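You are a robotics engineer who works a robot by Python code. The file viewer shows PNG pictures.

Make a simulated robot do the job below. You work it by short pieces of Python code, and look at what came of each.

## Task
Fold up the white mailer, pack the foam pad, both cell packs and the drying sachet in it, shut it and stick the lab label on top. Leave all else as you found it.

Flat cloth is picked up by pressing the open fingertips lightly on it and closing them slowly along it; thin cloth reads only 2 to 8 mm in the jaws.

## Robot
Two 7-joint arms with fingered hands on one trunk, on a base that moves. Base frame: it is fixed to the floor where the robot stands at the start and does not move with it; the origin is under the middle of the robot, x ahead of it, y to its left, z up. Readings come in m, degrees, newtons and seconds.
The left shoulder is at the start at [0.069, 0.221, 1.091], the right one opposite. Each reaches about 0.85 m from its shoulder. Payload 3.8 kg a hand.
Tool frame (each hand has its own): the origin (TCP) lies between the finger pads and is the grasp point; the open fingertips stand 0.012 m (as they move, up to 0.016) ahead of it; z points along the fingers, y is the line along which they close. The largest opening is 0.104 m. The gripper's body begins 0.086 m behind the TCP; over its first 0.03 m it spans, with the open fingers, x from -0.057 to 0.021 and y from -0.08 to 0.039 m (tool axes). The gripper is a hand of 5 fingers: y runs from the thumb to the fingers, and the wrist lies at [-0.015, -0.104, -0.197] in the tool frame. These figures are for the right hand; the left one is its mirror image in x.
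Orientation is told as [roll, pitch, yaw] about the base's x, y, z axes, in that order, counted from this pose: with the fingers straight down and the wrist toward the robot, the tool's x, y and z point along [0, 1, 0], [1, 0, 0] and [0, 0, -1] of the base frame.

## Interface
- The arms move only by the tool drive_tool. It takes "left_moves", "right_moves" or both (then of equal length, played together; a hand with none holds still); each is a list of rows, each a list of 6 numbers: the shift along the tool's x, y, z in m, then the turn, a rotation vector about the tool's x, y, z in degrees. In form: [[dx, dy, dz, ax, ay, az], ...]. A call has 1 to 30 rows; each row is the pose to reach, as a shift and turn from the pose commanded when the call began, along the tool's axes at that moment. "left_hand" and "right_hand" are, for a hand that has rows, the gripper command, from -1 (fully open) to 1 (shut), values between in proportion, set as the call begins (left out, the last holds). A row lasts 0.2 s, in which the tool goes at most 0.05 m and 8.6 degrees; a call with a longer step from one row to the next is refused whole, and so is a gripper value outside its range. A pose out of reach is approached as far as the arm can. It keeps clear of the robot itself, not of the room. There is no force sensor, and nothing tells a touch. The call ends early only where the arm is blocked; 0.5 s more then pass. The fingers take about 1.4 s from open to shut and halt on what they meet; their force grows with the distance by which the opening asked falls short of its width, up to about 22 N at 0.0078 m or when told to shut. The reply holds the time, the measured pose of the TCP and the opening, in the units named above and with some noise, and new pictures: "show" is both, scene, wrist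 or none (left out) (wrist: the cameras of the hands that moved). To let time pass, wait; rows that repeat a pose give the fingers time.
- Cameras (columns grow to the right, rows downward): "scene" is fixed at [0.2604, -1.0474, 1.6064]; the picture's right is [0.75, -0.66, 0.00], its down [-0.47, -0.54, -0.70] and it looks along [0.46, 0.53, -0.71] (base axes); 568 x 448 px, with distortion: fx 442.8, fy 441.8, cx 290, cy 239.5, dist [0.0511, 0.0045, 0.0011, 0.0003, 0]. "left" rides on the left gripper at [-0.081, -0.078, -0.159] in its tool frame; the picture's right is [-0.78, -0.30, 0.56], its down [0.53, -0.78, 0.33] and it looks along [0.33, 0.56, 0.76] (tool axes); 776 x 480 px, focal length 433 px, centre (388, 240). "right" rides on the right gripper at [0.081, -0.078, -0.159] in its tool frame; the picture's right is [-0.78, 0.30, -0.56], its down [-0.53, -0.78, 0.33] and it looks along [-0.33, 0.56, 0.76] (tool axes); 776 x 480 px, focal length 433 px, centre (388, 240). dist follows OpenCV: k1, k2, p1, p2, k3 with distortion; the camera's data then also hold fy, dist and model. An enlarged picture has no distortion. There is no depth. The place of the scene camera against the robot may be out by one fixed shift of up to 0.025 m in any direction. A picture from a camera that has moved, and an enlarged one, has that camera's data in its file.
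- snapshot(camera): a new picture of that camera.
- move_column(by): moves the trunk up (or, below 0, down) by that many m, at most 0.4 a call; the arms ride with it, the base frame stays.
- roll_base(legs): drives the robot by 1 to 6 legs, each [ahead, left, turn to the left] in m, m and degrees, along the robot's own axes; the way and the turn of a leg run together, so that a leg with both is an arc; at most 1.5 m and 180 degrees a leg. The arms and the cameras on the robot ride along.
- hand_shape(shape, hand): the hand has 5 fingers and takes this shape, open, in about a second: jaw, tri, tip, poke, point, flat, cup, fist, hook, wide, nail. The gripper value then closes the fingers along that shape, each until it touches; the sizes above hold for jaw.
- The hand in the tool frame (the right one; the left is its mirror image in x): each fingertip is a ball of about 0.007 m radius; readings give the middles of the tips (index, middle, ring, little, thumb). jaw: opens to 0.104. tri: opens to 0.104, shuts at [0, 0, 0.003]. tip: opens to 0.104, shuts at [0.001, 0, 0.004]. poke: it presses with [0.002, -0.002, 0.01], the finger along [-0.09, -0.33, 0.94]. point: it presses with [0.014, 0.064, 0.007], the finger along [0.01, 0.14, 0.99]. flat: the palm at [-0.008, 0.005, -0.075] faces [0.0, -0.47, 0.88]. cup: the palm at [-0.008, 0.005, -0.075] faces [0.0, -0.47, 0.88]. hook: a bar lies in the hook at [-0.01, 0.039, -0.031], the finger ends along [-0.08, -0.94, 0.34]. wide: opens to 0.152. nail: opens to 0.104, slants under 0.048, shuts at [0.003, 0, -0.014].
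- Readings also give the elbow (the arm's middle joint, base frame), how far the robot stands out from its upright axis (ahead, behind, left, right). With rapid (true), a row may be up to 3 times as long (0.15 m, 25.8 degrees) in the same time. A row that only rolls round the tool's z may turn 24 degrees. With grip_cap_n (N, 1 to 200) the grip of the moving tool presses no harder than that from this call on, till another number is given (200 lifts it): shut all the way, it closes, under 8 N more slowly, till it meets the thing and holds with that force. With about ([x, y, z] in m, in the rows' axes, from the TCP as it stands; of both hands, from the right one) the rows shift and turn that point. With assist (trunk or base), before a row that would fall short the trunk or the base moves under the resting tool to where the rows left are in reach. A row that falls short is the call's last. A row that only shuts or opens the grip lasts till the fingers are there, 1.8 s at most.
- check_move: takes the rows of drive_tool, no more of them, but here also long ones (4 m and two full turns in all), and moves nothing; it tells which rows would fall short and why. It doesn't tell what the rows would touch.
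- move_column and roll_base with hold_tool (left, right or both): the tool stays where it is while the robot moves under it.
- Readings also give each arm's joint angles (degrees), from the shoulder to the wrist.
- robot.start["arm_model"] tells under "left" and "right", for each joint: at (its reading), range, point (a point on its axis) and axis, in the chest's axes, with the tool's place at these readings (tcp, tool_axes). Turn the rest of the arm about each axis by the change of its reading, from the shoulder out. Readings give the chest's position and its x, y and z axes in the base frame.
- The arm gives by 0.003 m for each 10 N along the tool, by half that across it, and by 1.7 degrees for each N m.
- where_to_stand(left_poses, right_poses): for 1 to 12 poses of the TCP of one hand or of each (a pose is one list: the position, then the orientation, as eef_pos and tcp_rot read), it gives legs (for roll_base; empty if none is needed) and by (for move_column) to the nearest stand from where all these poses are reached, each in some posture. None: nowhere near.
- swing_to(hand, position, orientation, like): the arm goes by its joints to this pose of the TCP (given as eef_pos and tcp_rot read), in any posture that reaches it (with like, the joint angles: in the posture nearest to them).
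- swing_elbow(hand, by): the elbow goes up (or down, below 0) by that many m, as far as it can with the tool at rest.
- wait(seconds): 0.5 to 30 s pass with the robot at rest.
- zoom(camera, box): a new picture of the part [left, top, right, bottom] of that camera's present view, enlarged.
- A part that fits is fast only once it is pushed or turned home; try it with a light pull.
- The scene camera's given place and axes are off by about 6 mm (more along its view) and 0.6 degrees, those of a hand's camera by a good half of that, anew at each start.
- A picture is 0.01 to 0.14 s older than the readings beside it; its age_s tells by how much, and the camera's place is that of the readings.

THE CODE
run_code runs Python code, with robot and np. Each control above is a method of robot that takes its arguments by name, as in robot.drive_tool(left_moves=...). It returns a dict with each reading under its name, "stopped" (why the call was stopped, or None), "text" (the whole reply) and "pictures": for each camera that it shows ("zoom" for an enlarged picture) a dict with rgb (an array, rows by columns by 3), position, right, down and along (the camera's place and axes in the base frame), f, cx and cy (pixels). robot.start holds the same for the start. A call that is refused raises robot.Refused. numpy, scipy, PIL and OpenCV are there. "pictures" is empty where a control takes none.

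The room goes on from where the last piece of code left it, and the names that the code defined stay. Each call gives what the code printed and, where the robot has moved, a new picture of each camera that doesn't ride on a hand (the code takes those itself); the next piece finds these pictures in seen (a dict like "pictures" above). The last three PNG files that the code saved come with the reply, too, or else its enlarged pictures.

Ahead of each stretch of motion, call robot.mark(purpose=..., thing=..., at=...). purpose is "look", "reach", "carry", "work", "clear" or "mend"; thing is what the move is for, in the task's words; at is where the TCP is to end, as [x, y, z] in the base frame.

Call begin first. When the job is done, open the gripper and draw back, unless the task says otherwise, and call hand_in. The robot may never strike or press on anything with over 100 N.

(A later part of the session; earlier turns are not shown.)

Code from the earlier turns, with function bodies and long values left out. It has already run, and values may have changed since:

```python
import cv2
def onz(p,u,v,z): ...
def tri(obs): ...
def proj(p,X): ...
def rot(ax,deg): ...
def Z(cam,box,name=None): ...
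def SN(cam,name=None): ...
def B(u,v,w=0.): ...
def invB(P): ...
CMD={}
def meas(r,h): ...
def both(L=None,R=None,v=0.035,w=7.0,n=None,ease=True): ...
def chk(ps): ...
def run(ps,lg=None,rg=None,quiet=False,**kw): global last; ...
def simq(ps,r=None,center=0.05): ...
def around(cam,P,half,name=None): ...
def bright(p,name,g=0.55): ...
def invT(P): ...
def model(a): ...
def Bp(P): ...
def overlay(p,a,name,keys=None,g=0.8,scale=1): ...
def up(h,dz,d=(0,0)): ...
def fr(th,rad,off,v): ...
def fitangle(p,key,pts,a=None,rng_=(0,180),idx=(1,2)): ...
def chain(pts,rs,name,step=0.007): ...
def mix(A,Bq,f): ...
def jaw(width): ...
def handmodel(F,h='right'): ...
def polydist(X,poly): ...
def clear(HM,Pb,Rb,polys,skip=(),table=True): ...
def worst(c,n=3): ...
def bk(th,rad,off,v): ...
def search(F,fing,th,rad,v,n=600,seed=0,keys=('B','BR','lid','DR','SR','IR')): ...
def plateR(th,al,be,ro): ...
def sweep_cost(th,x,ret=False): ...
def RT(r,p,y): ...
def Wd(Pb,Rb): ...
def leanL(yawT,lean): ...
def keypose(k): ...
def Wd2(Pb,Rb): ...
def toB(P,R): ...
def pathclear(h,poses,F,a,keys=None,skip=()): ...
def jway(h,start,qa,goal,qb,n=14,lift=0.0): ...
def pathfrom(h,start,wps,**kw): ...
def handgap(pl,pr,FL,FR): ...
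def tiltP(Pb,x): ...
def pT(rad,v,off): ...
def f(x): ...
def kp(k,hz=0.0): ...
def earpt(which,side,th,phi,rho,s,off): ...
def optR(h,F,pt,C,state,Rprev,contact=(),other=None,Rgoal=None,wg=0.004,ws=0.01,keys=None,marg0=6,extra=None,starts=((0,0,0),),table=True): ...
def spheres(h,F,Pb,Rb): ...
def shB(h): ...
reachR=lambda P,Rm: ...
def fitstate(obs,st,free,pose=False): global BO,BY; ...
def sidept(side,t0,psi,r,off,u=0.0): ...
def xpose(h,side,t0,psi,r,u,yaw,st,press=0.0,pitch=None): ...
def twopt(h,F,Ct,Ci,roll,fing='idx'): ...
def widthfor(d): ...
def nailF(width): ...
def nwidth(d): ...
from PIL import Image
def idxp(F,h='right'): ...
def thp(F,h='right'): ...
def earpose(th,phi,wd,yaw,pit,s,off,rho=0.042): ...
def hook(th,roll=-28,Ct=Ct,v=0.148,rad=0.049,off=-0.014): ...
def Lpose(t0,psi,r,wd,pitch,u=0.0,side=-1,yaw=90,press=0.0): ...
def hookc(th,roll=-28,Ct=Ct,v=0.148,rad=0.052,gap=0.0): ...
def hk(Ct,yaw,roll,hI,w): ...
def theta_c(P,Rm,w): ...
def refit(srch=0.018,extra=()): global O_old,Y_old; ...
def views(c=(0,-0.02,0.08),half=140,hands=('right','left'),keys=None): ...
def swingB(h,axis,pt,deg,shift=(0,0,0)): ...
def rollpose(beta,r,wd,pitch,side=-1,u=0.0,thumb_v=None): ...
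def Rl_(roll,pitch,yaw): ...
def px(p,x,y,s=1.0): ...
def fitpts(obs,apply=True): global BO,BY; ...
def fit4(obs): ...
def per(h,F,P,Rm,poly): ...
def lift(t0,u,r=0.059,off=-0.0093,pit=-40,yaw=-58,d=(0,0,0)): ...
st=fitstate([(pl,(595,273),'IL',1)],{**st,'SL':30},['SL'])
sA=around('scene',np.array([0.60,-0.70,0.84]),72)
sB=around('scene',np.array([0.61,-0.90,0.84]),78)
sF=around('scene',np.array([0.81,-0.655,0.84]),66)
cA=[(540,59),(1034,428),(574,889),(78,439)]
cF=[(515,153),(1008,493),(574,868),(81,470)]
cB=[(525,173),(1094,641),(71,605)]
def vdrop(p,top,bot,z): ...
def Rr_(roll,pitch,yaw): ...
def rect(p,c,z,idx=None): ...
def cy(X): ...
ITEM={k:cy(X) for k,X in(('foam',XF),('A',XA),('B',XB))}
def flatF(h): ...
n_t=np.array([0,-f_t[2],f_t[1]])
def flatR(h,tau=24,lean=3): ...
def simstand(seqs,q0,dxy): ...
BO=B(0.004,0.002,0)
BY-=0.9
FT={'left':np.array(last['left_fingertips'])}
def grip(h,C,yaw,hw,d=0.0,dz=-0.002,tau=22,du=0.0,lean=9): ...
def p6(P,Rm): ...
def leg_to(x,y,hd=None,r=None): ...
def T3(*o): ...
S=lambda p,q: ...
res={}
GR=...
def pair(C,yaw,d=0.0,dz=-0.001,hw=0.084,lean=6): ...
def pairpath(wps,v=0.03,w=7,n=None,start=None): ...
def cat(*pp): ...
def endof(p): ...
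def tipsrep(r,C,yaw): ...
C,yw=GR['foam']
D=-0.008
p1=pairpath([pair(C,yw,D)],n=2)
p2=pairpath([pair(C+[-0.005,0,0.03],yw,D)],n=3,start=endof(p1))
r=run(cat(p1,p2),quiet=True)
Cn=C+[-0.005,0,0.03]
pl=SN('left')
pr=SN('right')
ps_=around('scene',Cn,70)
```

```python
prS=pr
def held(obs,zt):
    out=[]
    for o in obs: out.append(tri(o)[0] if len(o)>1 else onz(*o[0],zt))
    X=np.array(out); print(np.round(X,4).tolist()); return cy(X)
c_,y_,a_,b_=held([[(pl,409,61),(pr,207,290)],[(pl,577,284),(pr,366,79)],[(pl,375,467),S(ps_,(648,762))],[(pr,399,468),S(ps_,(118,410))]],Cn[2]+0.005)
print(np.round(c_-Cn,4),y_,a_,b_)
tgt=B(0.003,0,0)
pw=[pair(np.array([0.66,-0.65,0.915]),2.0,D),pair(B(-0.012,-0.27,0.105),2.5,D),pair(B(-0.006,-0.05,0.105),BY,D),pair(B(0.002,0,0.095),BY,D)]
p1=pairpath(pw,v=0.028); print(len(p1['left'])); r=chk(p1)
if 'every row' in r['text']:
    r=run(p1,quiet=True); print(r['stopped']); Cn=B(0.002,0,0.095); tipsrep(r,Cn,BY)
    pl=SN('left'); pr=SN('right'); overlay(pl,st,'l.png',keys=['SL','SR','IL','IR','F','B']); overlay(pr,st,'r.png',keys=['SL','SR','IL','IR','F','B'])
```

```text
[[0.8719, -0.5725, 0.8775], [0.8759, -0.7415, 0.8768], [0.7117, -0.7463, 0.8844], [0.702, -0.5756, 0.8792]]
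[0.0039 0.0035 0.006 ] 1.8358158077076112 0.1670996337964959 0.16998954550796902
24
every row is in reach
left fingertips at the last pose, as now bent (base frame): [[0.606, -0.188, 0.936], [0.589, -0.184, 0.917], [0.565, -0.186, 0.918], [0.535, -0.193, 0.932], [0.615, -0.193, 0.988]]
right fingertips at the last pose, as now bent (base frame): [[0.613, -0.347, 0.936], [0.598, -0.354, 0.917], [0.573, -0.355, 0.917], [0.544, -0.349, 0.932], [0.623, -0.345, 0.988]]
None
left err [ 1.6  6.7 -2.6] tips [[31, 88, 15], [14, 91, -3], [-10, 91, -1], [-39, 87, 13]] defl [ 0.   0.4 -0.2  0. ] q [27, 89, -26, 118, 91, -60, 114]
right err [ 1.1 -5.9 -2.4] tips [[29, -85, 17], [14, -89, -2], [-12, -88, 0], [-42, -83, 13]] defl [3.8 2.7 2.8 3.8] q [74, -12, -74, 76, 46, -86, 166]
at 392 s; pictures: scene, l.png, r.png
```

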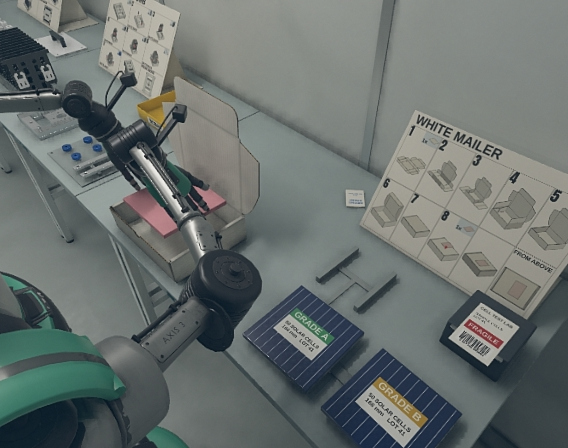

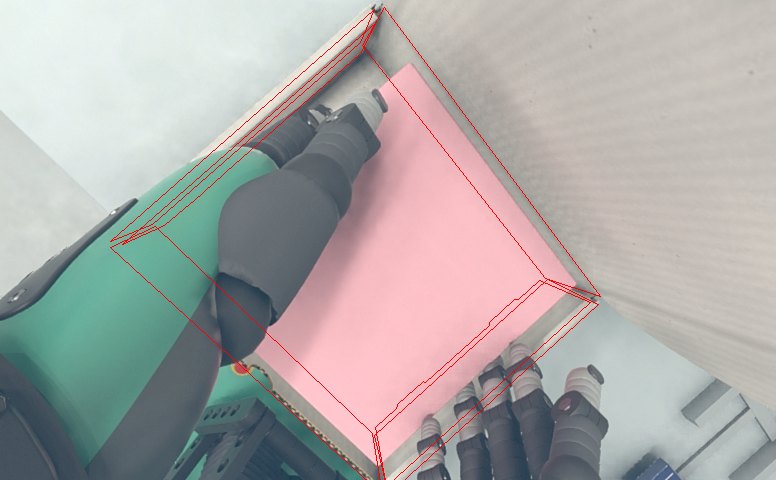

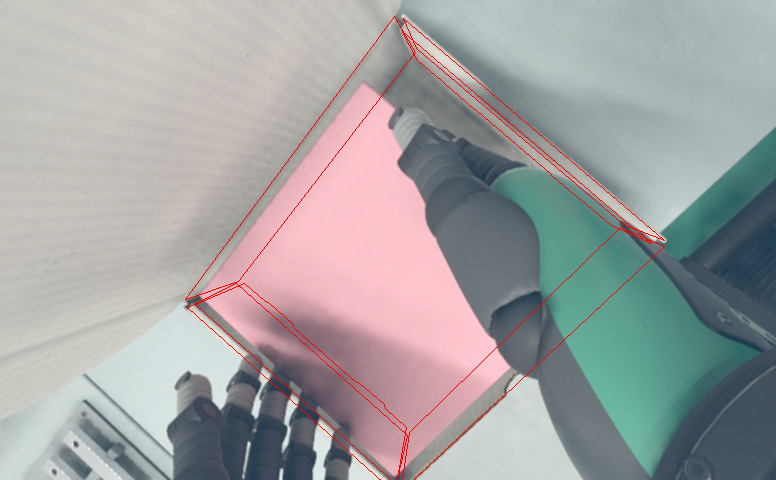

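```python
Cd=B(-0.001,-0.002,0.008)
p1=pairpath([pair(B(-0.001,-0.002,0.075),BY,D),pair(Cd+[0,0,0.008],BY,D)],v=0.022); p1=cat(p1,pairpath([pair(Cd,BY,D)],n=2,start=endof(p1)))
p2=pairpath([pair(Cd,BY,0.004)],n=2,start=endof(p1)); p3=pairpath([pair(Cd+[0,0,0.03],BY,0.003),pair(B(-0.012,-0.002,0.105),BY,0.004)],start=endof(p2))
r=chk(cat(p1,p2,p3))
if 'every row' in r['text']:
    r=run(p1,quiet=True); print(r['stopped']); tipsrep(r,B(0,0,0),BY)
    robot.mark(purpose='clear',thing='foam pad',at=np.round(p3['right'][-1][0],3).tolist())
    r=run(cat(p2,p3),quiet=True); print(r['stopped']); tipsrep(r,B(0,0,0),BY)
    pl=SN('left'); pr=SN('right'); overlay(pl,st,'l.png',keys=['SL','SR','IL','IR','F','B']); overlay(pr,st,'r.png',keys=['SL','SR','IL','IR','F','B'])
```

```text
every row is in reach
left fingertips at the last pose, as now bent (base frame): [[0.592, -0.179, 0.946], [0.574, -0.177, 0.927], [0.551, -0.179, 0.927], [0.521, -0.184, 0.942], [0.601, -0.184, 0.998]]
right fingertips at the last pose, as now bent (base frame): [[0.6, -0.362, 0.945], [0.585, -0.366, 0.927], [0.56, -0.367, 0.928], [0.53, -0.364, 0.942], [0.609, -0.359, 0.998]]
None
left err [-0.2  7.  -1.6] tips [[28, 87, 24], [11, 92, 6], [-14, 91, 8], [-43, 85, 22]] defl [ 0.  -2.4 -2.5  0.2] q [21, 85, -33, 116, 81, -51, 114]
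right err [ 0.3 -3.3 -1.7] tips [[27, -84, 25], [11, -88, 8], [-13, -87, 8], [-42, -82, 23]] defl [3.8 2.4 2.8 4. ] q [72, -10, -86, 74, 47, -74, 171]
None
left err [-0.3  2.7  0.1] tips [[17, 93, 122], [0, 96, 103], [-25, 92, 105], [-54, 91, 119]] defl [0.  0.2 3.6 0.9] q [26, 98, -28, 120, 99, -54, 111]
right err [ 0.2  1.5 -2.9] tips [[15, -89, 120], [0, -96, 102], [-23, -90, 103], [-53, -89, 117]] defl [5.3 0.4 5.4 3.4] q [80, -8, -79, 83, 53, -83, 172]
at 396 s; pictures: scene, l.png, r.png
```

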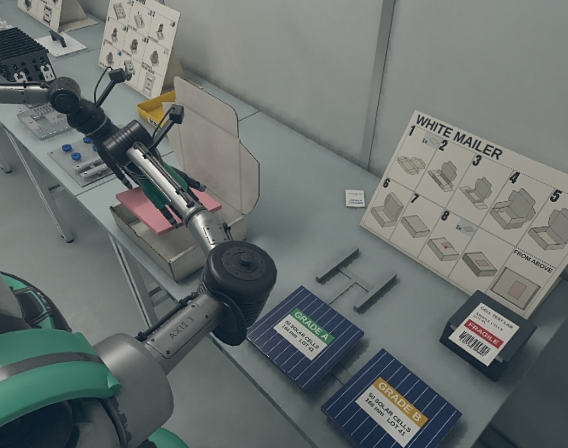

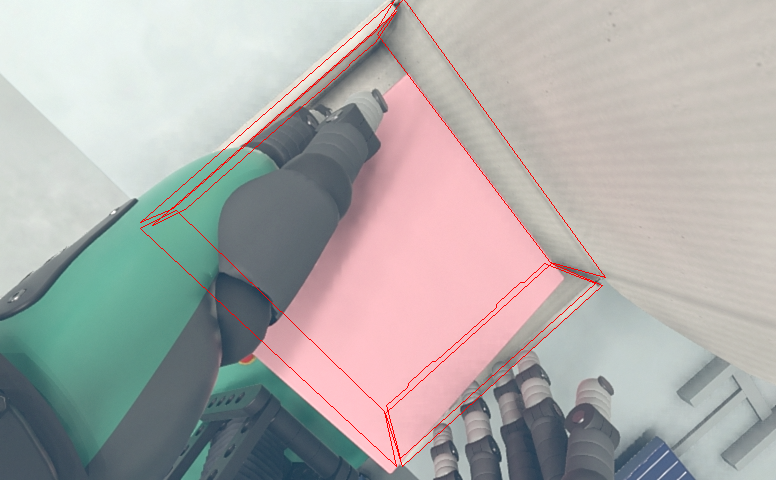

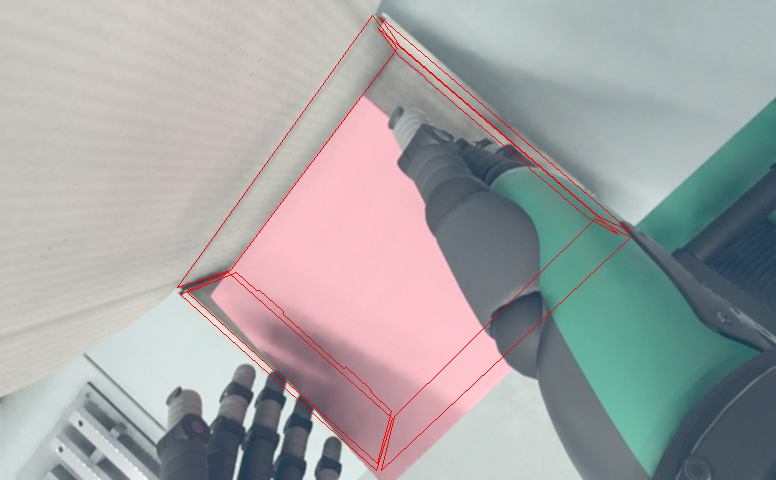

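```python
for k,o in {'fl':[(pl,405,76),(pr,210,293)],'fr':[(pl,566,274),(pr,363,95)]}.items():
    X,e=tri(o); print(k,np.round(invB(X),4),e)
ps_=around('scene',B(-0.02,0,0.09),70); bright(ps_,'s.png',0.7)
for w_ in(0.095,0.105,0.115,0.125): print(w_,np.round(invB(onz(pl,391,472,BO[2]+w_)),3))
```

```text
fl [0.0738 0.0874 0.0934] [0.0024, 0.0024]
fr [ 0.0771 -0.0827  0.0879] [0.0015, 0.0015]
0.095 [-0.101 -0.101  0.095]
0.105 [-0.097 -0.094  0.105]
0.115 [-0.093 -0.086  0.115]
0.125 [-0.089 -0.079  0.125]
at 396 s; pictures: s.png
```

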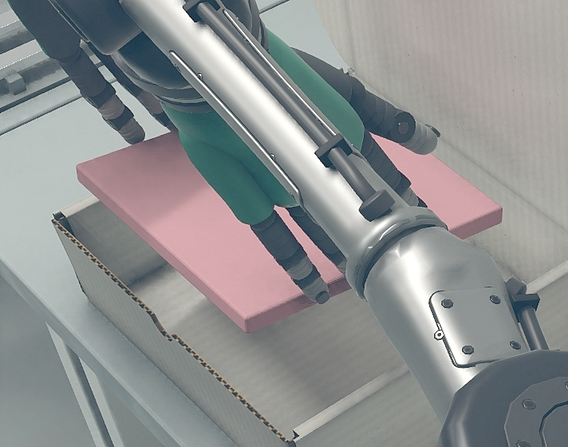

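```python
robot.mark(purpose='mend',thing='foam pad',at=np.round(pair(Cd,BY,0.002)['right'][0],3).tolist())
p1=pairpath([pair(B(-0.002,-0.002,0.095),BY,0.002),pair(B(-0.001,-0.002,0.03),BY,0.002)],v=0.02); p1=cat(p1,pairpath([pair(Cd,BY,0.002)],n=4,start=endof(p1)))
r=run(p1,quiet=True); print(r['stopped']); tipsrep(r,B(0,0,0),BY)
p2=pairpath([pair(Cd,BY,0.0065)],n=3)
r=run(p2,lg=-1,rg=-1,quiet=True); tipsrep(r,B(0,0,0),BY)
bright(around('left',B(0,-0.09,0.01),150),'l.png',0.8); bright(around('right',B(0,0.09,0.01),150),'r.png',0.8)
```

```text
None
left err [-1.4  2.7 -0.5] tips [[27, 92, 24], [10, 93, 6], [-14, 93, 7], [-45, 89, 21]] defl [ 0.   0.7 -0.2  0.9] q [19, 86, -32, 115, 84, -49, 112]
right err [-0.9  0.9 -0.3] tips [[25, -87, 26], [10, -95, 8], [-16, -94, 8], [-44, -88, 23]] defl [5.3 0.4 0.5 3.4] q [72, -8, -86, 76, 47, -73, 172]
left err [ 0.1  2.6 -0.2] tips [[28, 96, 24], [11, 99, 6], [-13, 98, 8], [-43, 94, 21]] defl [ 0.  -0.9 -0.2  0.9] q [19, 86, -32, 114, 85, -49, 111]
right err [-0.8 -0.1 -1.6] tips [[25, -93, 24], [10, -100, 6], [-16, -99, 7], [-44, -93, 21]] defl [5.3 0.4 0.5 3.4] q [72, -7, -86, 78, 47, -73, 172]
at 400 s; pictures: scene, l.png, r.png
```

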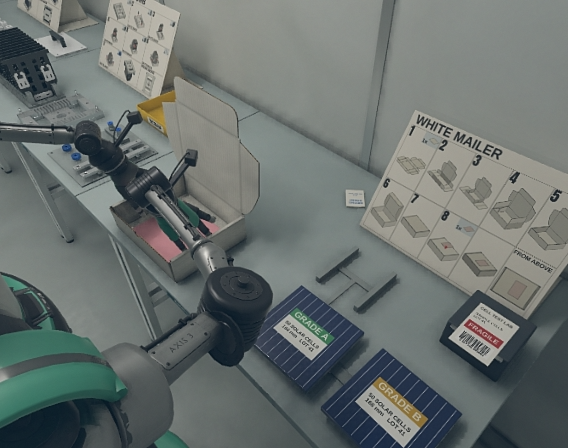

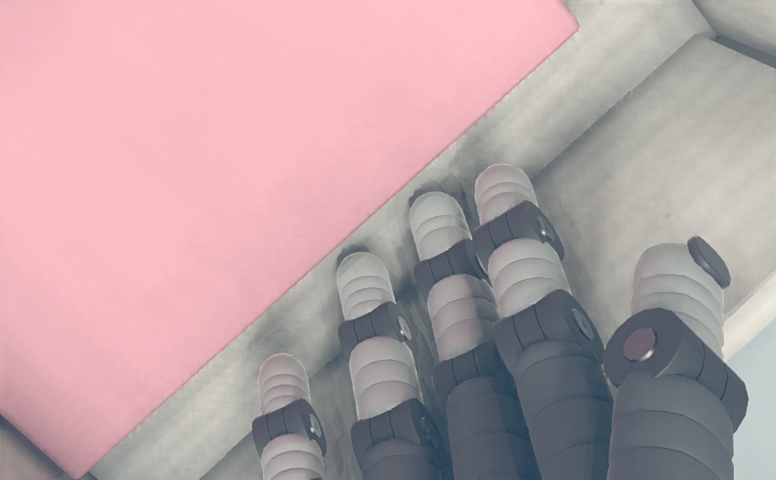

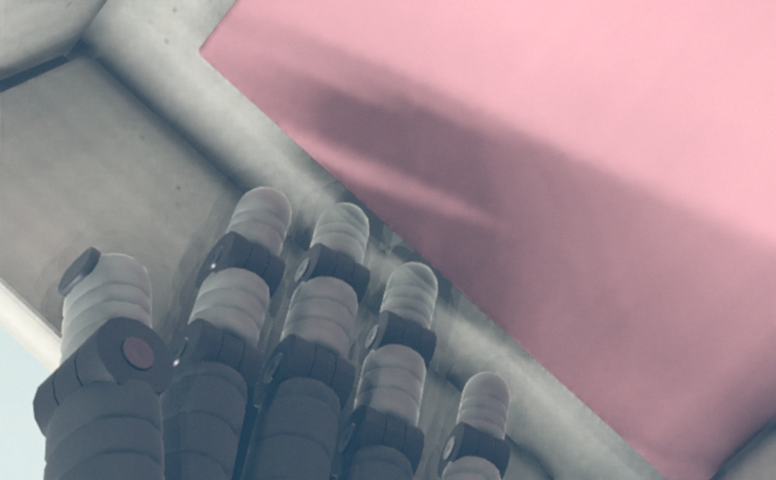

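```python
C,yw=GR['A']; DZ=-0.003
robot.mark(purpose='clear',thing='foam pad',at=np.round(pair(B(-0.008,-0.002,0.105),BY,0.006)['right'][0],3).tolist())
p0=pairpath([pair(Cd+[0,0,0.04],BY,0.006),pair(B(-0.008,-0.002,0.10),BY,0.007)],v=0.03)
r=run(p0,quiet=True)
pl=SN('left'); pr=SN('right'); plF,prF=pl,pr; overlay(pl,st,'l.png',keys=['SL','SR','IL','IR','F','B']); overlay(pr,st,'r.png',keys=['SL','SR','IL','IR','F','B'])
p1=pairpath([pair(B(-0.012,-0.27,0.108),3.5,0.011),pair(C+[0,0.01,0.06],yw,0.012,DZ),pair(C+[0,0,0.02],yw,0.012,DZ),pair(C,yw,0.011,DZ)],v=0.035)
print(len(p1['left'])); r=chk(p1)
if 'every row' in r['text']:
    robot.mark(purpose='reach',thing='cell pack A',at=np.round(p1['right'][-1][0],3).tolist())
    r=run(p1,quiet=True); print(r['stopped']); tipsrep(r,C,yw); ERR0={h:meas(r,h)[0]-CMD[h][0] for h in CMD}
    bright(around('left',C+[0,-0.085,0],130),'s.png',0.8)
```

```text
17
every row is in reach
left fingertips at the last pose, as now bent (base frame): [[0.618, -0.596, 0.858], [0.601, -0.594, 0.84], [0.577, -0.597, 0.841], [0.547, -0.602, 0.855], [0.627, -0.6, 0.911]]
right fingertips at the last pose, as now bent (base frame): [[0.63, -0.792, 0.859], [0.616, -0.801, 0.841], [0.591, -0.8, 0.841], [0.561, -0.797, 0.856], [0.64, -0.79, 0.911]]
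None
left err [-0.8  1.2 -2. ] tips [[29, 101, 13], [11, 104, -5], [-12, 103, -4], [-43, 99, 10]] defl [ 0.  -0.3 -0.2  0.9] q [49, 14, -64, 105, 32, -88, 158]
right err [-0.5  1.   0.9] tips [[26, -94, 16], [12, -101, -2], [-15, -100, -1], [-42, -94, 14]] defl [5.3 0.4 0.5 3.4] q [47, 71, -57, 123, 66, -60, 134]
at 405 s; pictures: scene, l.png, r.png, s.png
```

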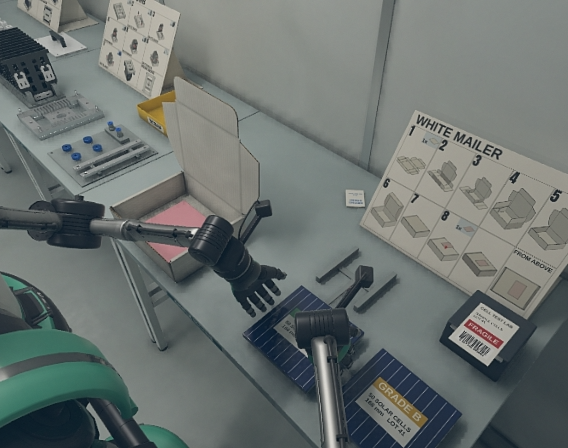

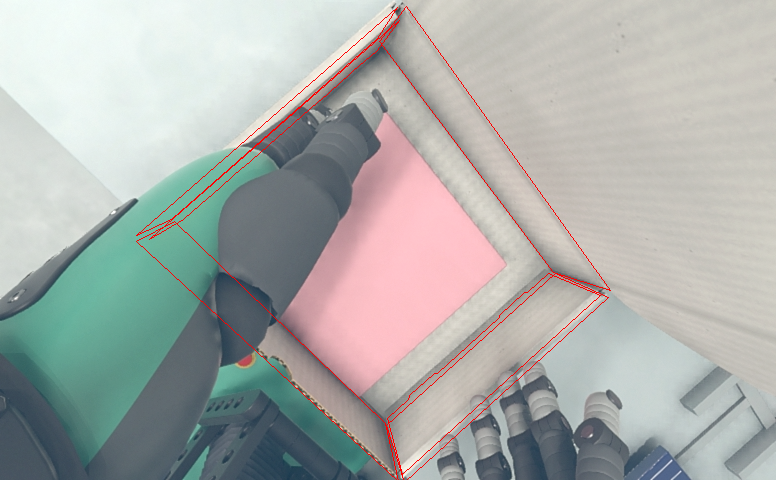

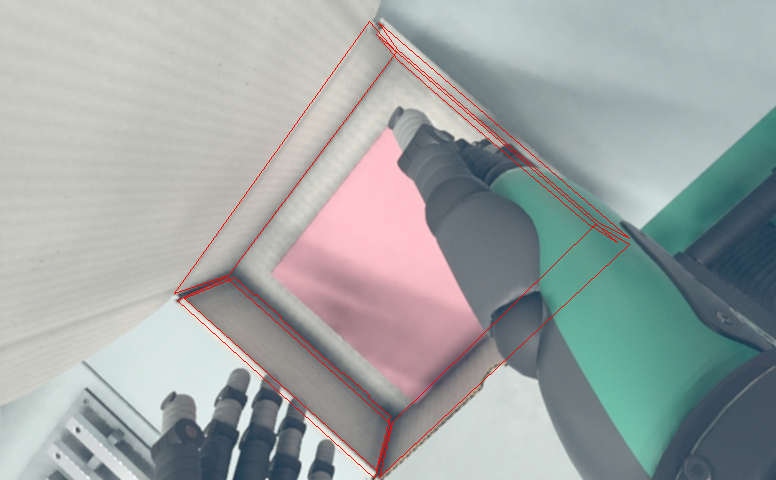

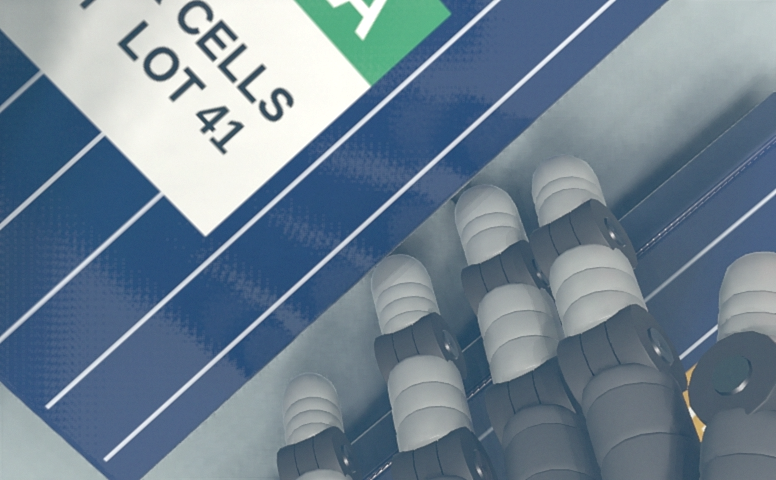

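```python
fr_=invB(onz(plF,506,264,BO[2]+0.0095)); fl_=invB(onz(prF,271,273,BO[2]+0.0095)); print('foam far corners',np.round(fr_,4),np.round(fl_,4))
ADJ={'left':np.array([0,0,0.0015]),'right':np.array([0,0,-0.001])}
def pr2(C,yw,d):
    p=pair(C,yw,d,DZ); return {h:(p[h][0]+ADJ[h],p[h][1]) for h in p}
D=-0.0065
p1=pairpath([pr2(C,yw,0.001),pr2(C,yw,D)],n=4); p1=cat(p1,{h:[p1[h][-1]] for h in p1})
r=run(p1,lg=1,rg=1,grip_cap_n=14,quiet=True); print(r['stopped']); tipsrep(r,C,yw)
Cn=C+[0,0,0.015]
robot.mark(purpose='carry',thing='cell pack A',at=np.round(pr2(B(0.002,0,0.015),BY,D)['right'][0],3).tolist())
r=run(pairpath([pr2(Cn,yw,D)],n=3),quiet=True); tipsrep(r,Cn,yw)
pl=SN('left'); pr=SN('right'); bright(pl,'l.png',0.8); bright(pr,'r.png',0.8); ps_=around('scene',Cn,75); bright(ps_,'s.png',0.7)
```

```text
foam far corners [ 0.0698 -0.0789  0.0095] [0.0697 0.0855 0.0095]
None
left err [ 0.1  3.7 -0.6] tips [[29, 86, 16], [12, 90, -2], [-12, 90, -1], [-42, 84, 13]] defl [ 0.  -1.  -1.9  0.9] q [50, 11, -64, 103, 32, -88, 158]
right err [ 0.3 -1.8  0.6] tips [[27, -80, 16], [11, -91, -2], [-13, -89, -2], [-41, -82, 13]] defl [ 5.3 -3.1 -2.1  1.5] q [48, 68, -58, 124, 63, -63, 137]
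left err [-1.7  1.2  0.1] tips [[28, 84, 16], [11, 83, -2], [-13, 80, -1], [-44, 82, 14]] defl [0.  2.9 5.  0.9] q [51, 10, -63, 104, 32, -90, 158]
right err [-1.   0.1  1.4] tips [[26, -78, 17], [12, -82, -1], [-13, -80, -1], [-43, -80, 13]] defl [5.3 3.7 4.4 1.1] q [51, 69, -59, 124, 66, -64, 137]
at 408 s; pictures: scene, l.png, r.png, s.png
```

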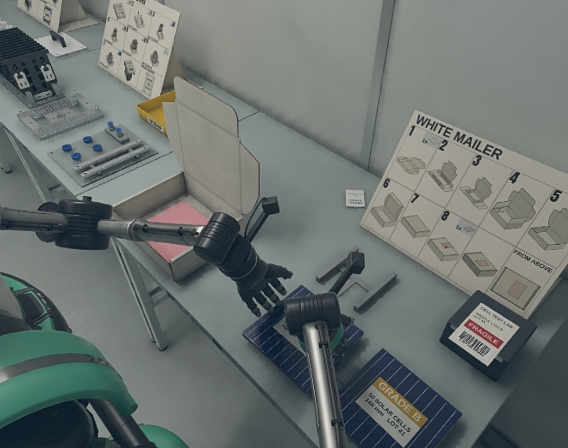

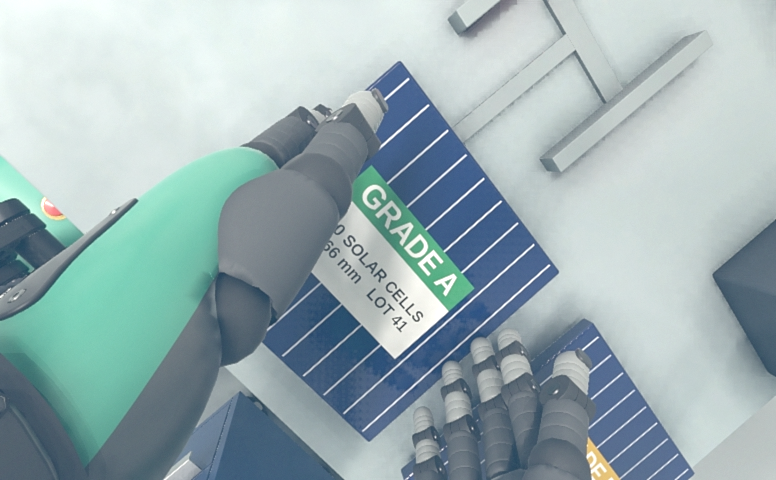

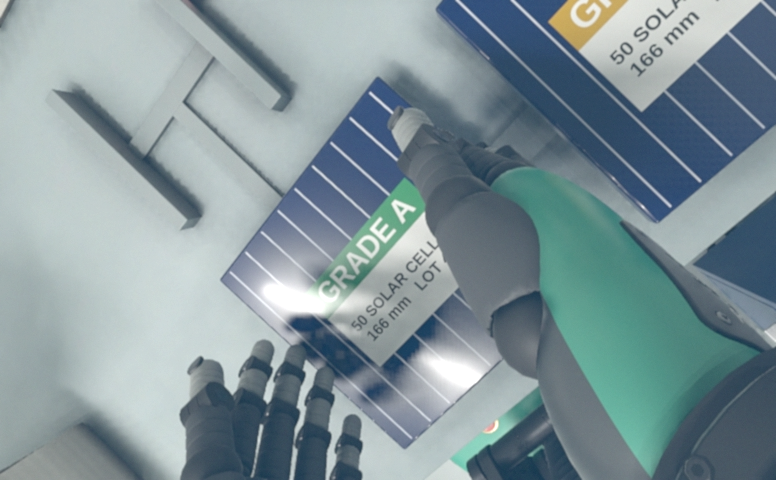

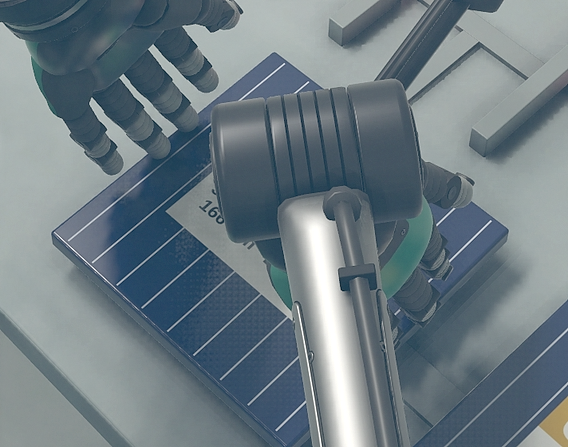

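```python
c_,y_,a_,b_=held([[(pl,400,61),(pr,220,279)],[(pl,558,272),(pr,378,77)],[(pl,368,441)],[(pr,406,449)]],0.849); print(np.round(c_,4),y_,a_,b_)
LEAN=15
def pr2(C,yw,d,dz=-0.0062,lean=LEAN):
    p=pair(C,yw,d,dz,lean=lean); return {h:(p[h][0]+ADJ[h],p[h][1]) for h in p}
R0,a=flatR('left',22,LEAN); print(round(a,1),np.round((FT['left']-(FT['left'][1]+FT['left'][2])/2)@R0.T,4).tolist())
for d,ln in((-0.001,LEAN-3),(0.006,8)):
    pp=pr2(B(0,0,0.015),BY,d,lean=ln); print([worst(clear(handmodel(flatF(h),h),*toB(*pp[h]),model(st)),3) for h in pp])
zz=around('scene',np.array([0.52,-0.79,0.835]),24); bright(zz,'s.png',0.6)
```

```text
[[0.6772, -0.6063, 0.845], [0.6886, -0.7771, 0.8411], [0.5211, -0.7833, 0.849], [0.5058, -0.6198, 0.849]]
[ 0.5982 -0.6966  0.846 ] 3.9587667661932002 0.16979031754861298 0.1676901626668063
-2.7 [[0.0294, 0.0008, 0.0175], [0.0117, 0.0005, -0.0002], [-0.0117, -0.0005, 0.0002], [-0.0409, -0.001, 0.0156], [0.0384, 0.0035, 0.0711]]
[[('base', 'mid_tip', 2), ('table', 'mid_tip', 6), ('IL', 'mid', 7)], [('base', 'mid_tip', -1), ('table', 'mid_tip', 4), ('IR', 'mid', 6)]]
[[('base', 'mid_tip', 2), ('IL', 'mid', 4), ('table', 'mid_tip', 6)], [('base', 'mid_tip', -1), ('table', 'mid_tip', 4), ('IR', 'mid', 4)]]
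at 408 s; pictures: s.png
```

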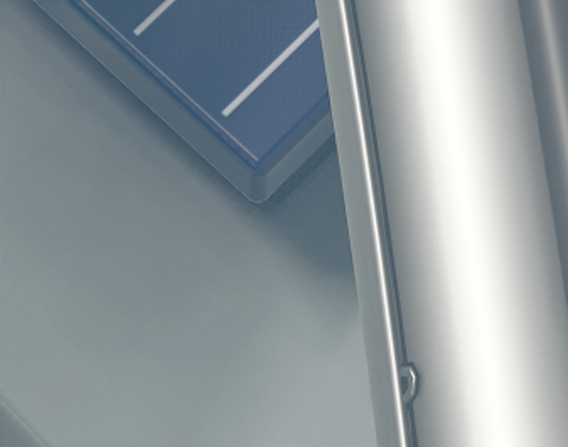

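```python
X0=np.array([0.735,-0.722,0.832])
zl=Z('left',[510,130,600,186]); zr=Z('right',[240,70,330,126]); zs=around('scene',X0,24)
bright(zl,'l.png',1.0); bright(zr,'r.png',0.9); bright(zs,'s.png',0.8)
```

```text
at 408 s; pictures: l.png, r.png, s.png
```

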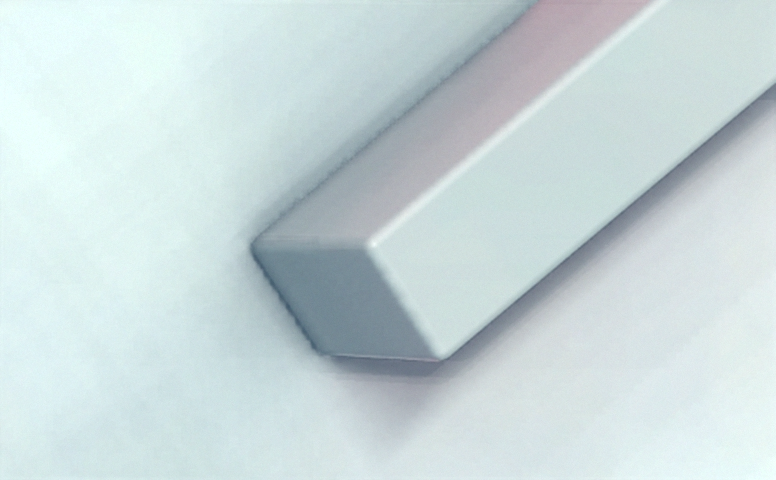

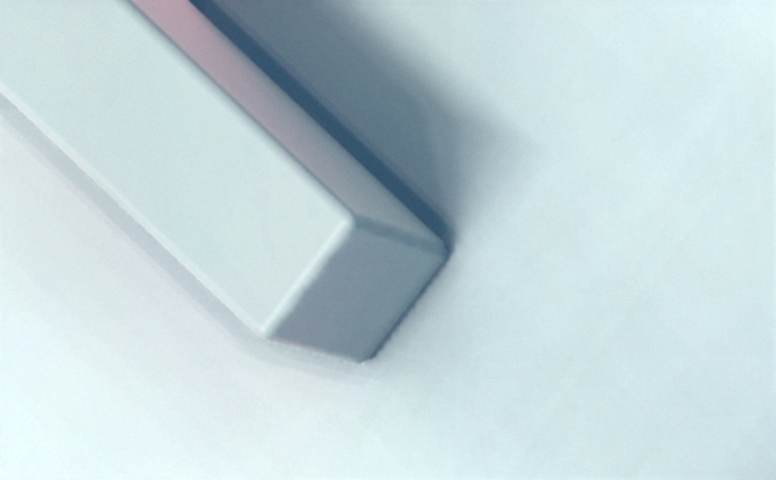

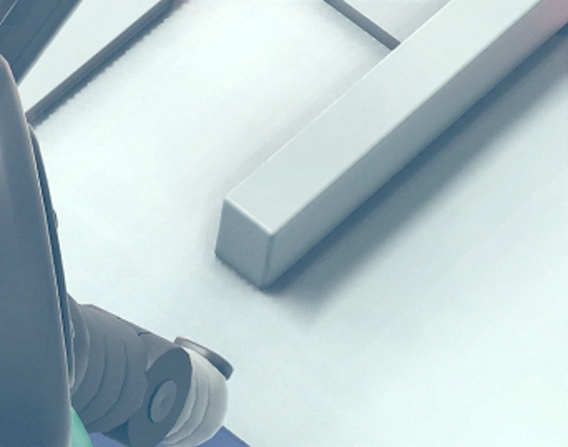

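```python
def hgt(p,bot,top,z0=0.8214):
    X=onz(p,*bot,z0); ds=np.arange(0,0.04,0.0001); return ds[np.argmin([np.linalg.norm(proj(p,X+[0,0,d])[0]-np.array(top)) for d in ds])]
print(hgt(zs,(266,290),(273,236)),hgt(zs,(216,256),(224,201)),hgt(zl,(252,243),(372,243)),hgt(zr,(451,252),(353,219)))
print(tri([(zl,372,243),(zr,264,335),(zs,224,201)]),tri([(zl,443,360),(zr,353,219),(zs,273,236)]),tri([(zl,322,354),(zr,451,252),(zs,266,290)]))
print('pack thickness',hgt(zz,(259,202),(259,166),0.838))
```

```text
0.0162 0.0166 0.017400000000000002 0.0177
(array([ 0.7294, -0.7131,  0.8339]), [0.0014, 0.0015, 0.0012]) (array([ 0.7296, -0.7243,  0.8343]), [0.0012, 0.0017, 0.0011]) (array([ 0.7297, -0.7244,  0.8172]), [0.0011, 0.002, 0.001])
pack thickness 0.0118
at 408 s; pictures: none, as the robot has not moved
```

```python
C=np.array([0.5975,-0.698,0.8442]); DZ=-0.0075
def pr2(C,yw,d,dz=None,lean=LEAN):
    p=pair(C,yw,d,DZ if dz is None else dz,lean=lean); return {h:(p[h][0]+ADJ[h],p[h][1]) for h in p}
ADJ={'left':np.array([0,0,0.001]),'right':np.array([0,0,-0.001])}
D=-0.009
robot.mark(purpose='mend',thing='cell pack A',at=np.round(pr2(C,yw,D)['right'][0],3).tolist())
p1=pairpath([pr2(C+[0,0,0.022],yw,0.008,lean=10),pr2(C+[0,0,0.006],yw,0.01),pr2(C,yw,0.008)],n=5)
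p2=pairpath([pr2(C,yw,D)],n=4,start=endof(p1)); p2=cat(p2,{h:[p2[h][-1]]*3 for h in p2})
r=chk(cat(p1,p2))
if 'every row' in r['text']:
    r=run(p1,lg=-1,rg=-1,grip_cap_n=200,quiet=True); tipsrep(r,C,yw)
    r=run(p2,lg=1,rg=1,quiet=True); print(r['stopped']); tipsrep(r,C,yw)
    zl0=around('left',C+[0,-0.085,0],110); zr0=around('right',C+[0,0.085,0],110); bright(zl0,'l.png',0.8); bright(zr0,'r.png',0.7); zs0=around('scene',C,75); bright(zs0,'s.png',0.7)
```

```text
every row is in reach
left fingertips at the last pose, as now bent (base frame): [[0.62, -0.612, 0.856], [0.603, -0.616, 0.838], [0.58, -0.62, 0.839], [0.549, -0.619, 0.853], [0.629, -0.608, 0.908]]
right fingertips at the last pose, as now bent (base frame): [[0.63, -0.774, 0.855], [0.614, -0.776, 0.837], [0.591, -0.776, 0.838], [0.56, -0.781, 0.852], [0.641, -0.78, 0.906]]
left err [-1.4  2.8  0.8] tips [[28, 102, 11], [10, 103, -7], [-13, 102, -6], [-44, 100, 10]] defl [ 0.  -0.8 -0.9  0.9] q [44, 20, -58, 110, 36, -80, 157]
right err [ 0.5 -1.4  0.8] tips [[28, -97, 12], [12, -101, -8], [-11, -101, -6], [-41, -99, 9]] defl [5.3 0.1 0.1 1.1] q [46, 76, -57, 120, 79, -50, 125]
None
left err [ 0.4  5.3 -0.2] tips [[30, 89, 12], [12, 89, -7], [-11, 89, -6], [-41, 87, 10]] defl [ 0.  -0.5 -1.6 -0.1] q [45, 16, -60, 108, 34, -81, 157]
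right err [ 0.9 -5.2  1. ] tips [[29, -94, 13], [13, -91, -6], [-12, -92, -6], [-40, -89, 11]] defl [-4.4 -1.8 -2.9 -0.7] q [47, 74, -58, 121, 75, -52, 129]
at 411 s; pictures: scene, l.png, r.png, s.png
```

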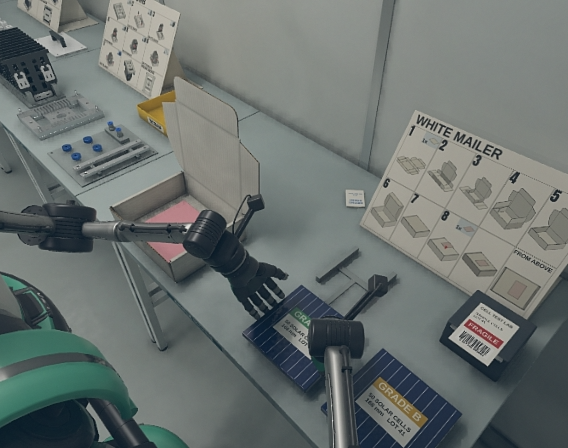

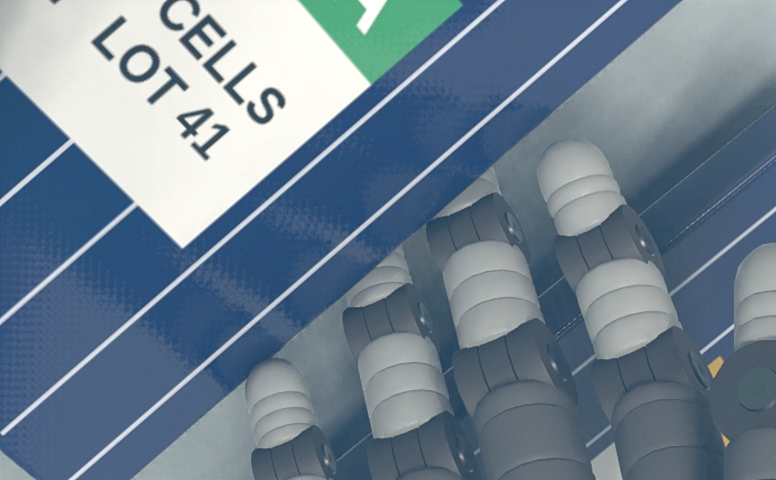

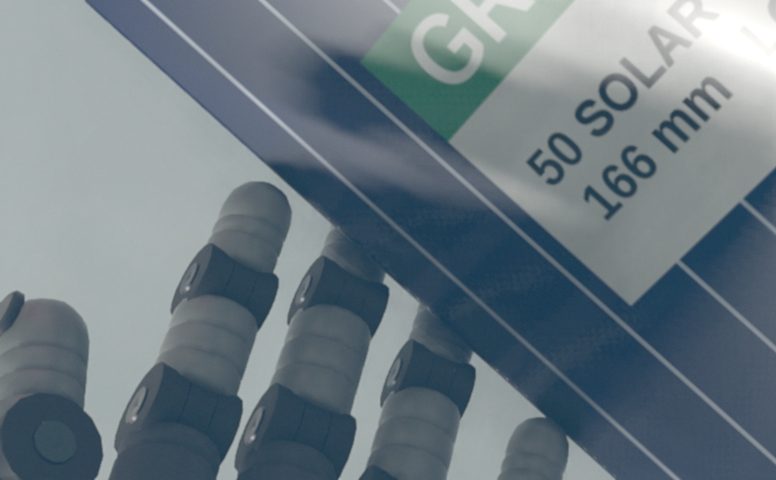

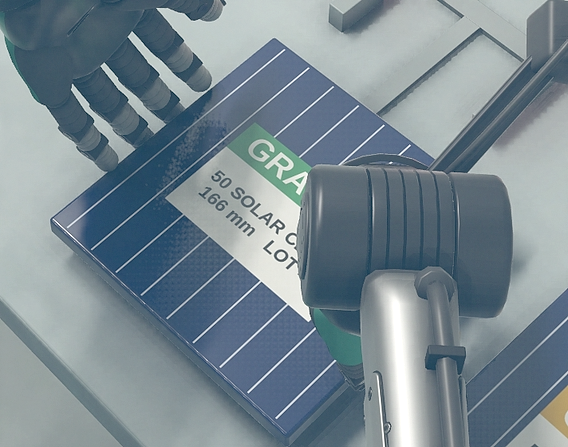

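```python
D=-0.0105
def relshift(p0,p1,box=(100,20,420,240)):
    a=cv2.cvtColor(p0['rgb'],cv2.COLOR_RGB2GRAY); b=cv2.cvtColor(p1['rgb'],cv2.COLOR_RGB2GRAY); l,t,r_,b_=box
    m=cv2.matchTemplate(b,a[t:b_,l:r_],cv2.TM_CCOEFF_NORMED); i,j=np.unravel_index(m.argmax(),m.shape); return j-l,i-t,round(float(m.max()),2)
p0l=SN('left'); p0r=SN('right')
Cn=C+[0,0,0.008]
p1=pairpath([pr2(C,yw,D),pr2(Cn,yw,D)],n=4)
r=run(p1,quiet=True); tipsrep(r,Cn,yw)
pl=SN('left'); pr=SN('right'); print(relshift(p0l,pl,(380,200,480,360)),relshift(p0r,pr,(300,200,420,360)))
zs1=around('scene',C,75); bright(zs1,'s.png',0.7); bright(pl,'l.png',0.8)
print('scene shift',relshift(zs0,zs1,(60,170,260,300)), 'expected',proj(zs1,C+[-0.05,0.04,0.013])[0]-proj(zs1,C+[-0.05,0.04,0.005])[0])
```

```text
left err [ 1.1  5.4 -4. ] tips [[30, 88, 8], [13, 88, -11], [-10, 88, -10], [-41, 83, 6]] defl [ 0.  -0.5 -1.6  3.1] q [46, 16, -59, 108, 34, -82, 158]
right err [ 0.7 -5.2 -0.3] tips [[29, -88, 11], [12, -92, -9], [-12, -90, -8], [-42, -84, 8]] defl [ 0.3 -4.4 -3.4  2.3] q [47, 74, -57, 121, 76, -53, 130]
(np.int64(-1), np.int64(0), 0.96) (np.int64(3), np.int64(-3), 0.99)
scene shift (np.int64(1), np.int64(-4), 0.95) expected [-0.4711 -8.5649]
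at 413 s; pictures: scene, s.png, l.png
```

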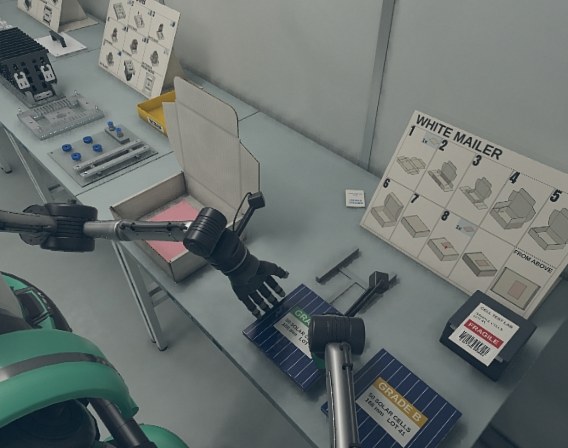

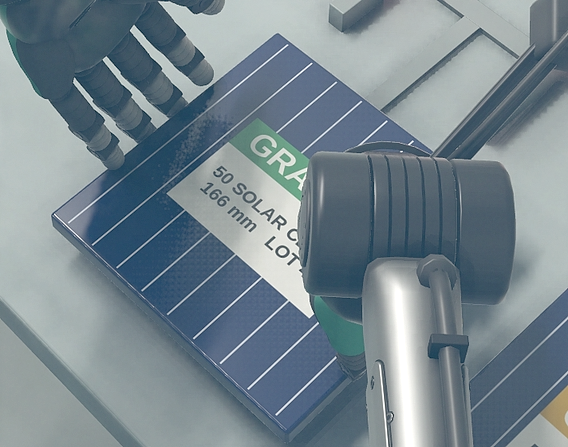

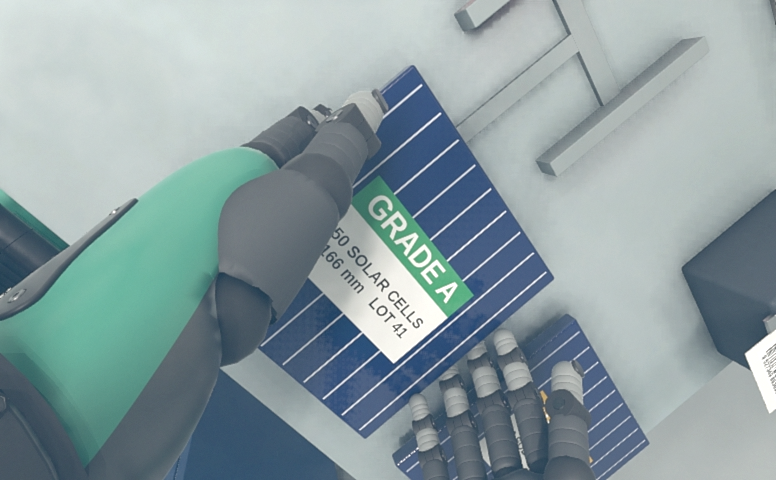

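```python
z0l=around('left',Cn+[0,-0.06,0.005],80); z0r=around('right',Cn+[0,0.06,0.005],80)
bl=None
def zbox(cam,P,half):
    p=SN(cam); u,v=proj(p,P)[0]; hh=half*480/776; l=np.clip(u-half,0,776-2*half); t=np.clip(v-hh,0,480-2*hh); return [float(l),float(t),float(l+2*half),float(t+2*hh)]
BXl=zbox('left',Cn+[0,-0.065,0.005],80); BXr=zbox('right',Cn+[0,0.065,0.005],80); z0l=Z('left',BXl); z0r=Z('right',BXr)
Cn=C+[0,0,0.02]
robot.mark(purpose='carry',thing='cell pack A',at=np.round(pr2(B(0.0,0,0.015),BY,D)['right'][0],3).tolist())
r=run(pairpath([pr2(Cn,yw,D)],n=5),quiet=True); tipsrep(r,Cn,yw)
z1l=Z('left',BXl); z1r=Z('right',BXr)
print(relshift(z0l,z1l,(60,40,330,200)),relshift(z0r,z1r,(450,40,720,200)))
Image.fromarray(np.hstack([z0l['rgb'],z1l['rgb']])).save('l.png'); Image.fromarray(np.hstack([z0r['rgb'],z1r['rgb']])).save('r.png')
zs1=around('scene',C,75); print('scene shift',relshift(zs0,zs1,(60,170,260,300)), 'expected',proj(zs1,C+[-0.05,0.04,0.025])[0]-proj(zs1,C+[-0.05,0.04,0.005])[0])
```

```text
left err [ 0.7  7.7 -4.3] tips [[30, 91, 8], [13, 92, -10], [-12, 91, -8], [-42, 92, 8]] defl [ 0.  -0.8 -0.8 -3.2] q [47, 16, -58, 109, 35, -84, 158]
right err [-0.2 -5.9 -3.1] tips [[28, -89, 9], [11, -89, -10], [-12, -89, -10], [-43, -86, 6]] defl [ 0.3  0.3 -0.4  0.6] q [48, 74, -56, 122, 77, -55, 130]
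(np.int64(6), np.int64(6), 1.0) (np.int64(-19), np.int64(21), 0.99)
scene shift (np.int64(-1), np.int64(-19), 0.91) expected [ -1.1896 -21.627 ]
at 414 s; pictures: scene, l.png, r.png
```

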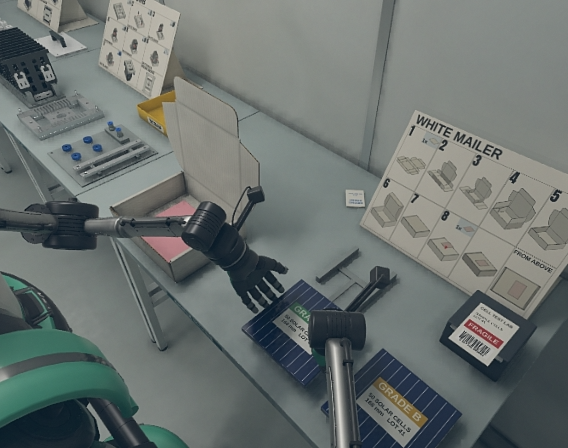

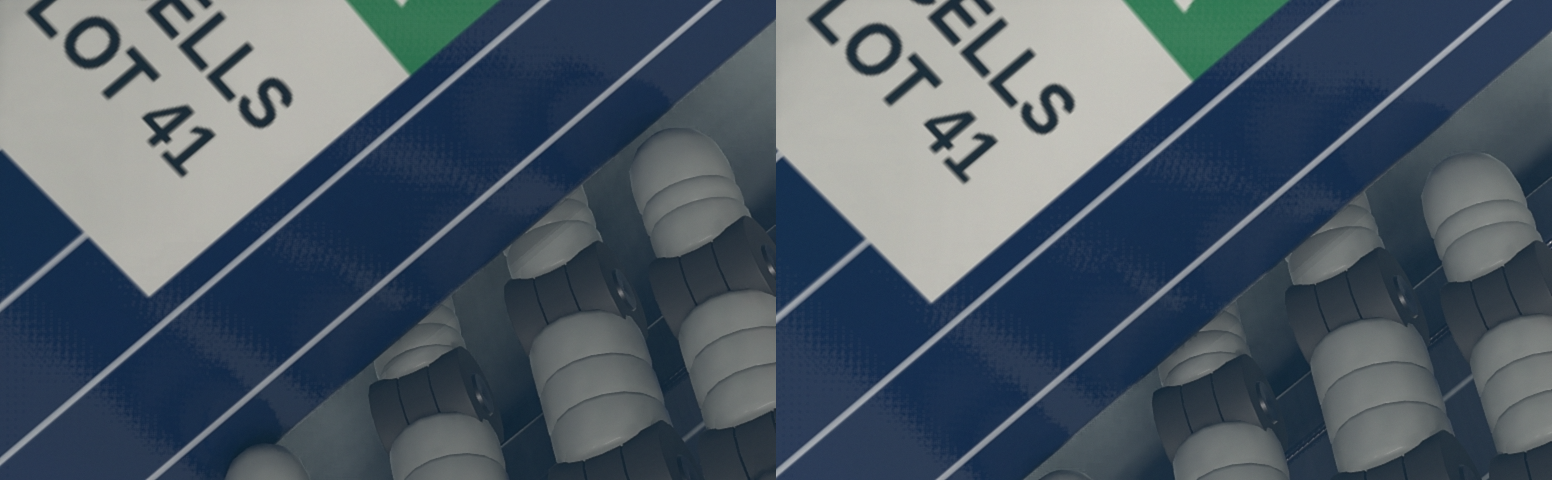

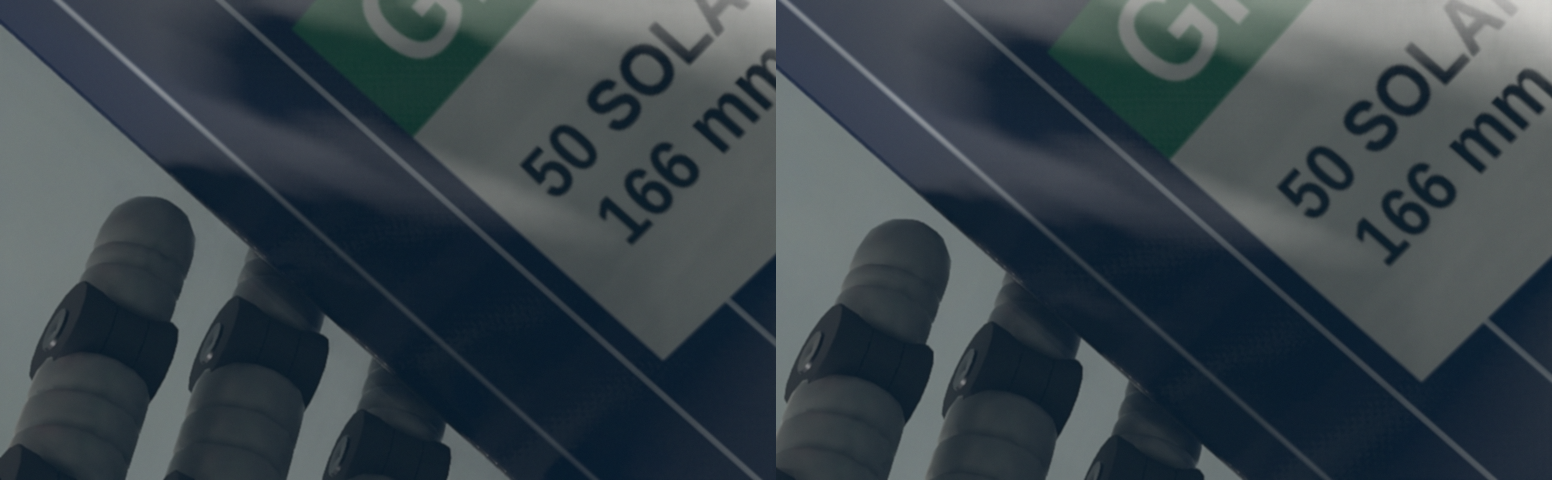

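```python
pw=[pr2(C+[-0.008,0.06,0.05],4.0,D),pr2(B(-0.012,-0.26,0.108),3.5,D),pr2(B(-0.01,-0.05,0.108),BY,D),pr2(B(-0.008,0.001,0.10),BY,D)]
p1=pairpath(pw,v=0.024); print(len(p1['left']))
pdn=pairpath([pr2(B(-0.008,0.001,0.016),BY,D)],start=endof(p1),n=5)
simq(cat(p1,pdn)); r=chk(cat(p1,pdn))
if 'every row' in r['text']:
    r=run(p1,quiet=True); print(r['stopped']); Cn=B(-0.008,0.001,0.10); tipsrep(r,Cn,BY)
    pl=SN('left'); pr=SN('right'); overlay(pl,st,'l.png',keys=['SL','SR','IL','IR','F','B']); overlay(pr,st,'r.png',keys=['SL','SR','IL','IR','F','B'])
    Image.fromarray(np.hstack([Z('left',BXl)['rgb'],Z('right',BXr)['rgb']])).save('s.png')
```

```text
23
left end [ -9.  69.   6. 112.  87. -62. 102.] worst (15, 5, array([  29.,   12.,  -32.,  122.,   31., -100.,  138.])) emax 0.0000 elbow zmin 0.94
right end [ 38. -15. -54.  83.  14. -81. 147.] worst (7, 22, array([ 48., -16., -53.,  87.,  21., -90., 153.])) emax 0.0000 elbow zmin 0.97
every row is in reach
left fingertips at the last pose, as now bent (base frame): [[0.596, -0.187, 0.851], [0.579, -0.188, 0.833], [0.555, -0.189, 0.833], [0.525, -0.189, 0.849], [0.605, -0.184, 0.903]]
right fingertips at the last pose, as now bent (base frame): [[0.604, -0.352, 0.849], [0.588, -0.351, 0.83], [0.564, -0.352, 0.831], [0.533, -0.353, 0.846], [0.614, -0.353, 0.901]]
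None
left err [ 1.5  9.3 -0.9] tips [[31, 93, 12], [12, 92, -6], [-11, 91, -4], [-40, 90, 10]] defl [ 0.   1.   0.9 -0.1] q [-10, 74, 19, 116, 92, -71, 107]
right err [ 1.6 -4.2 -3.4] tips [[30, -88, 9], [12, -88, -10], [-10, -87, -10], [-41, -87, 7]] defl [ 0.3 -0.4 -0.4 -0.8] q [72, -4, -74, 87, 47, -79, 171]
at 419 s; pictures: scene, l.png, r.png, s.png
```

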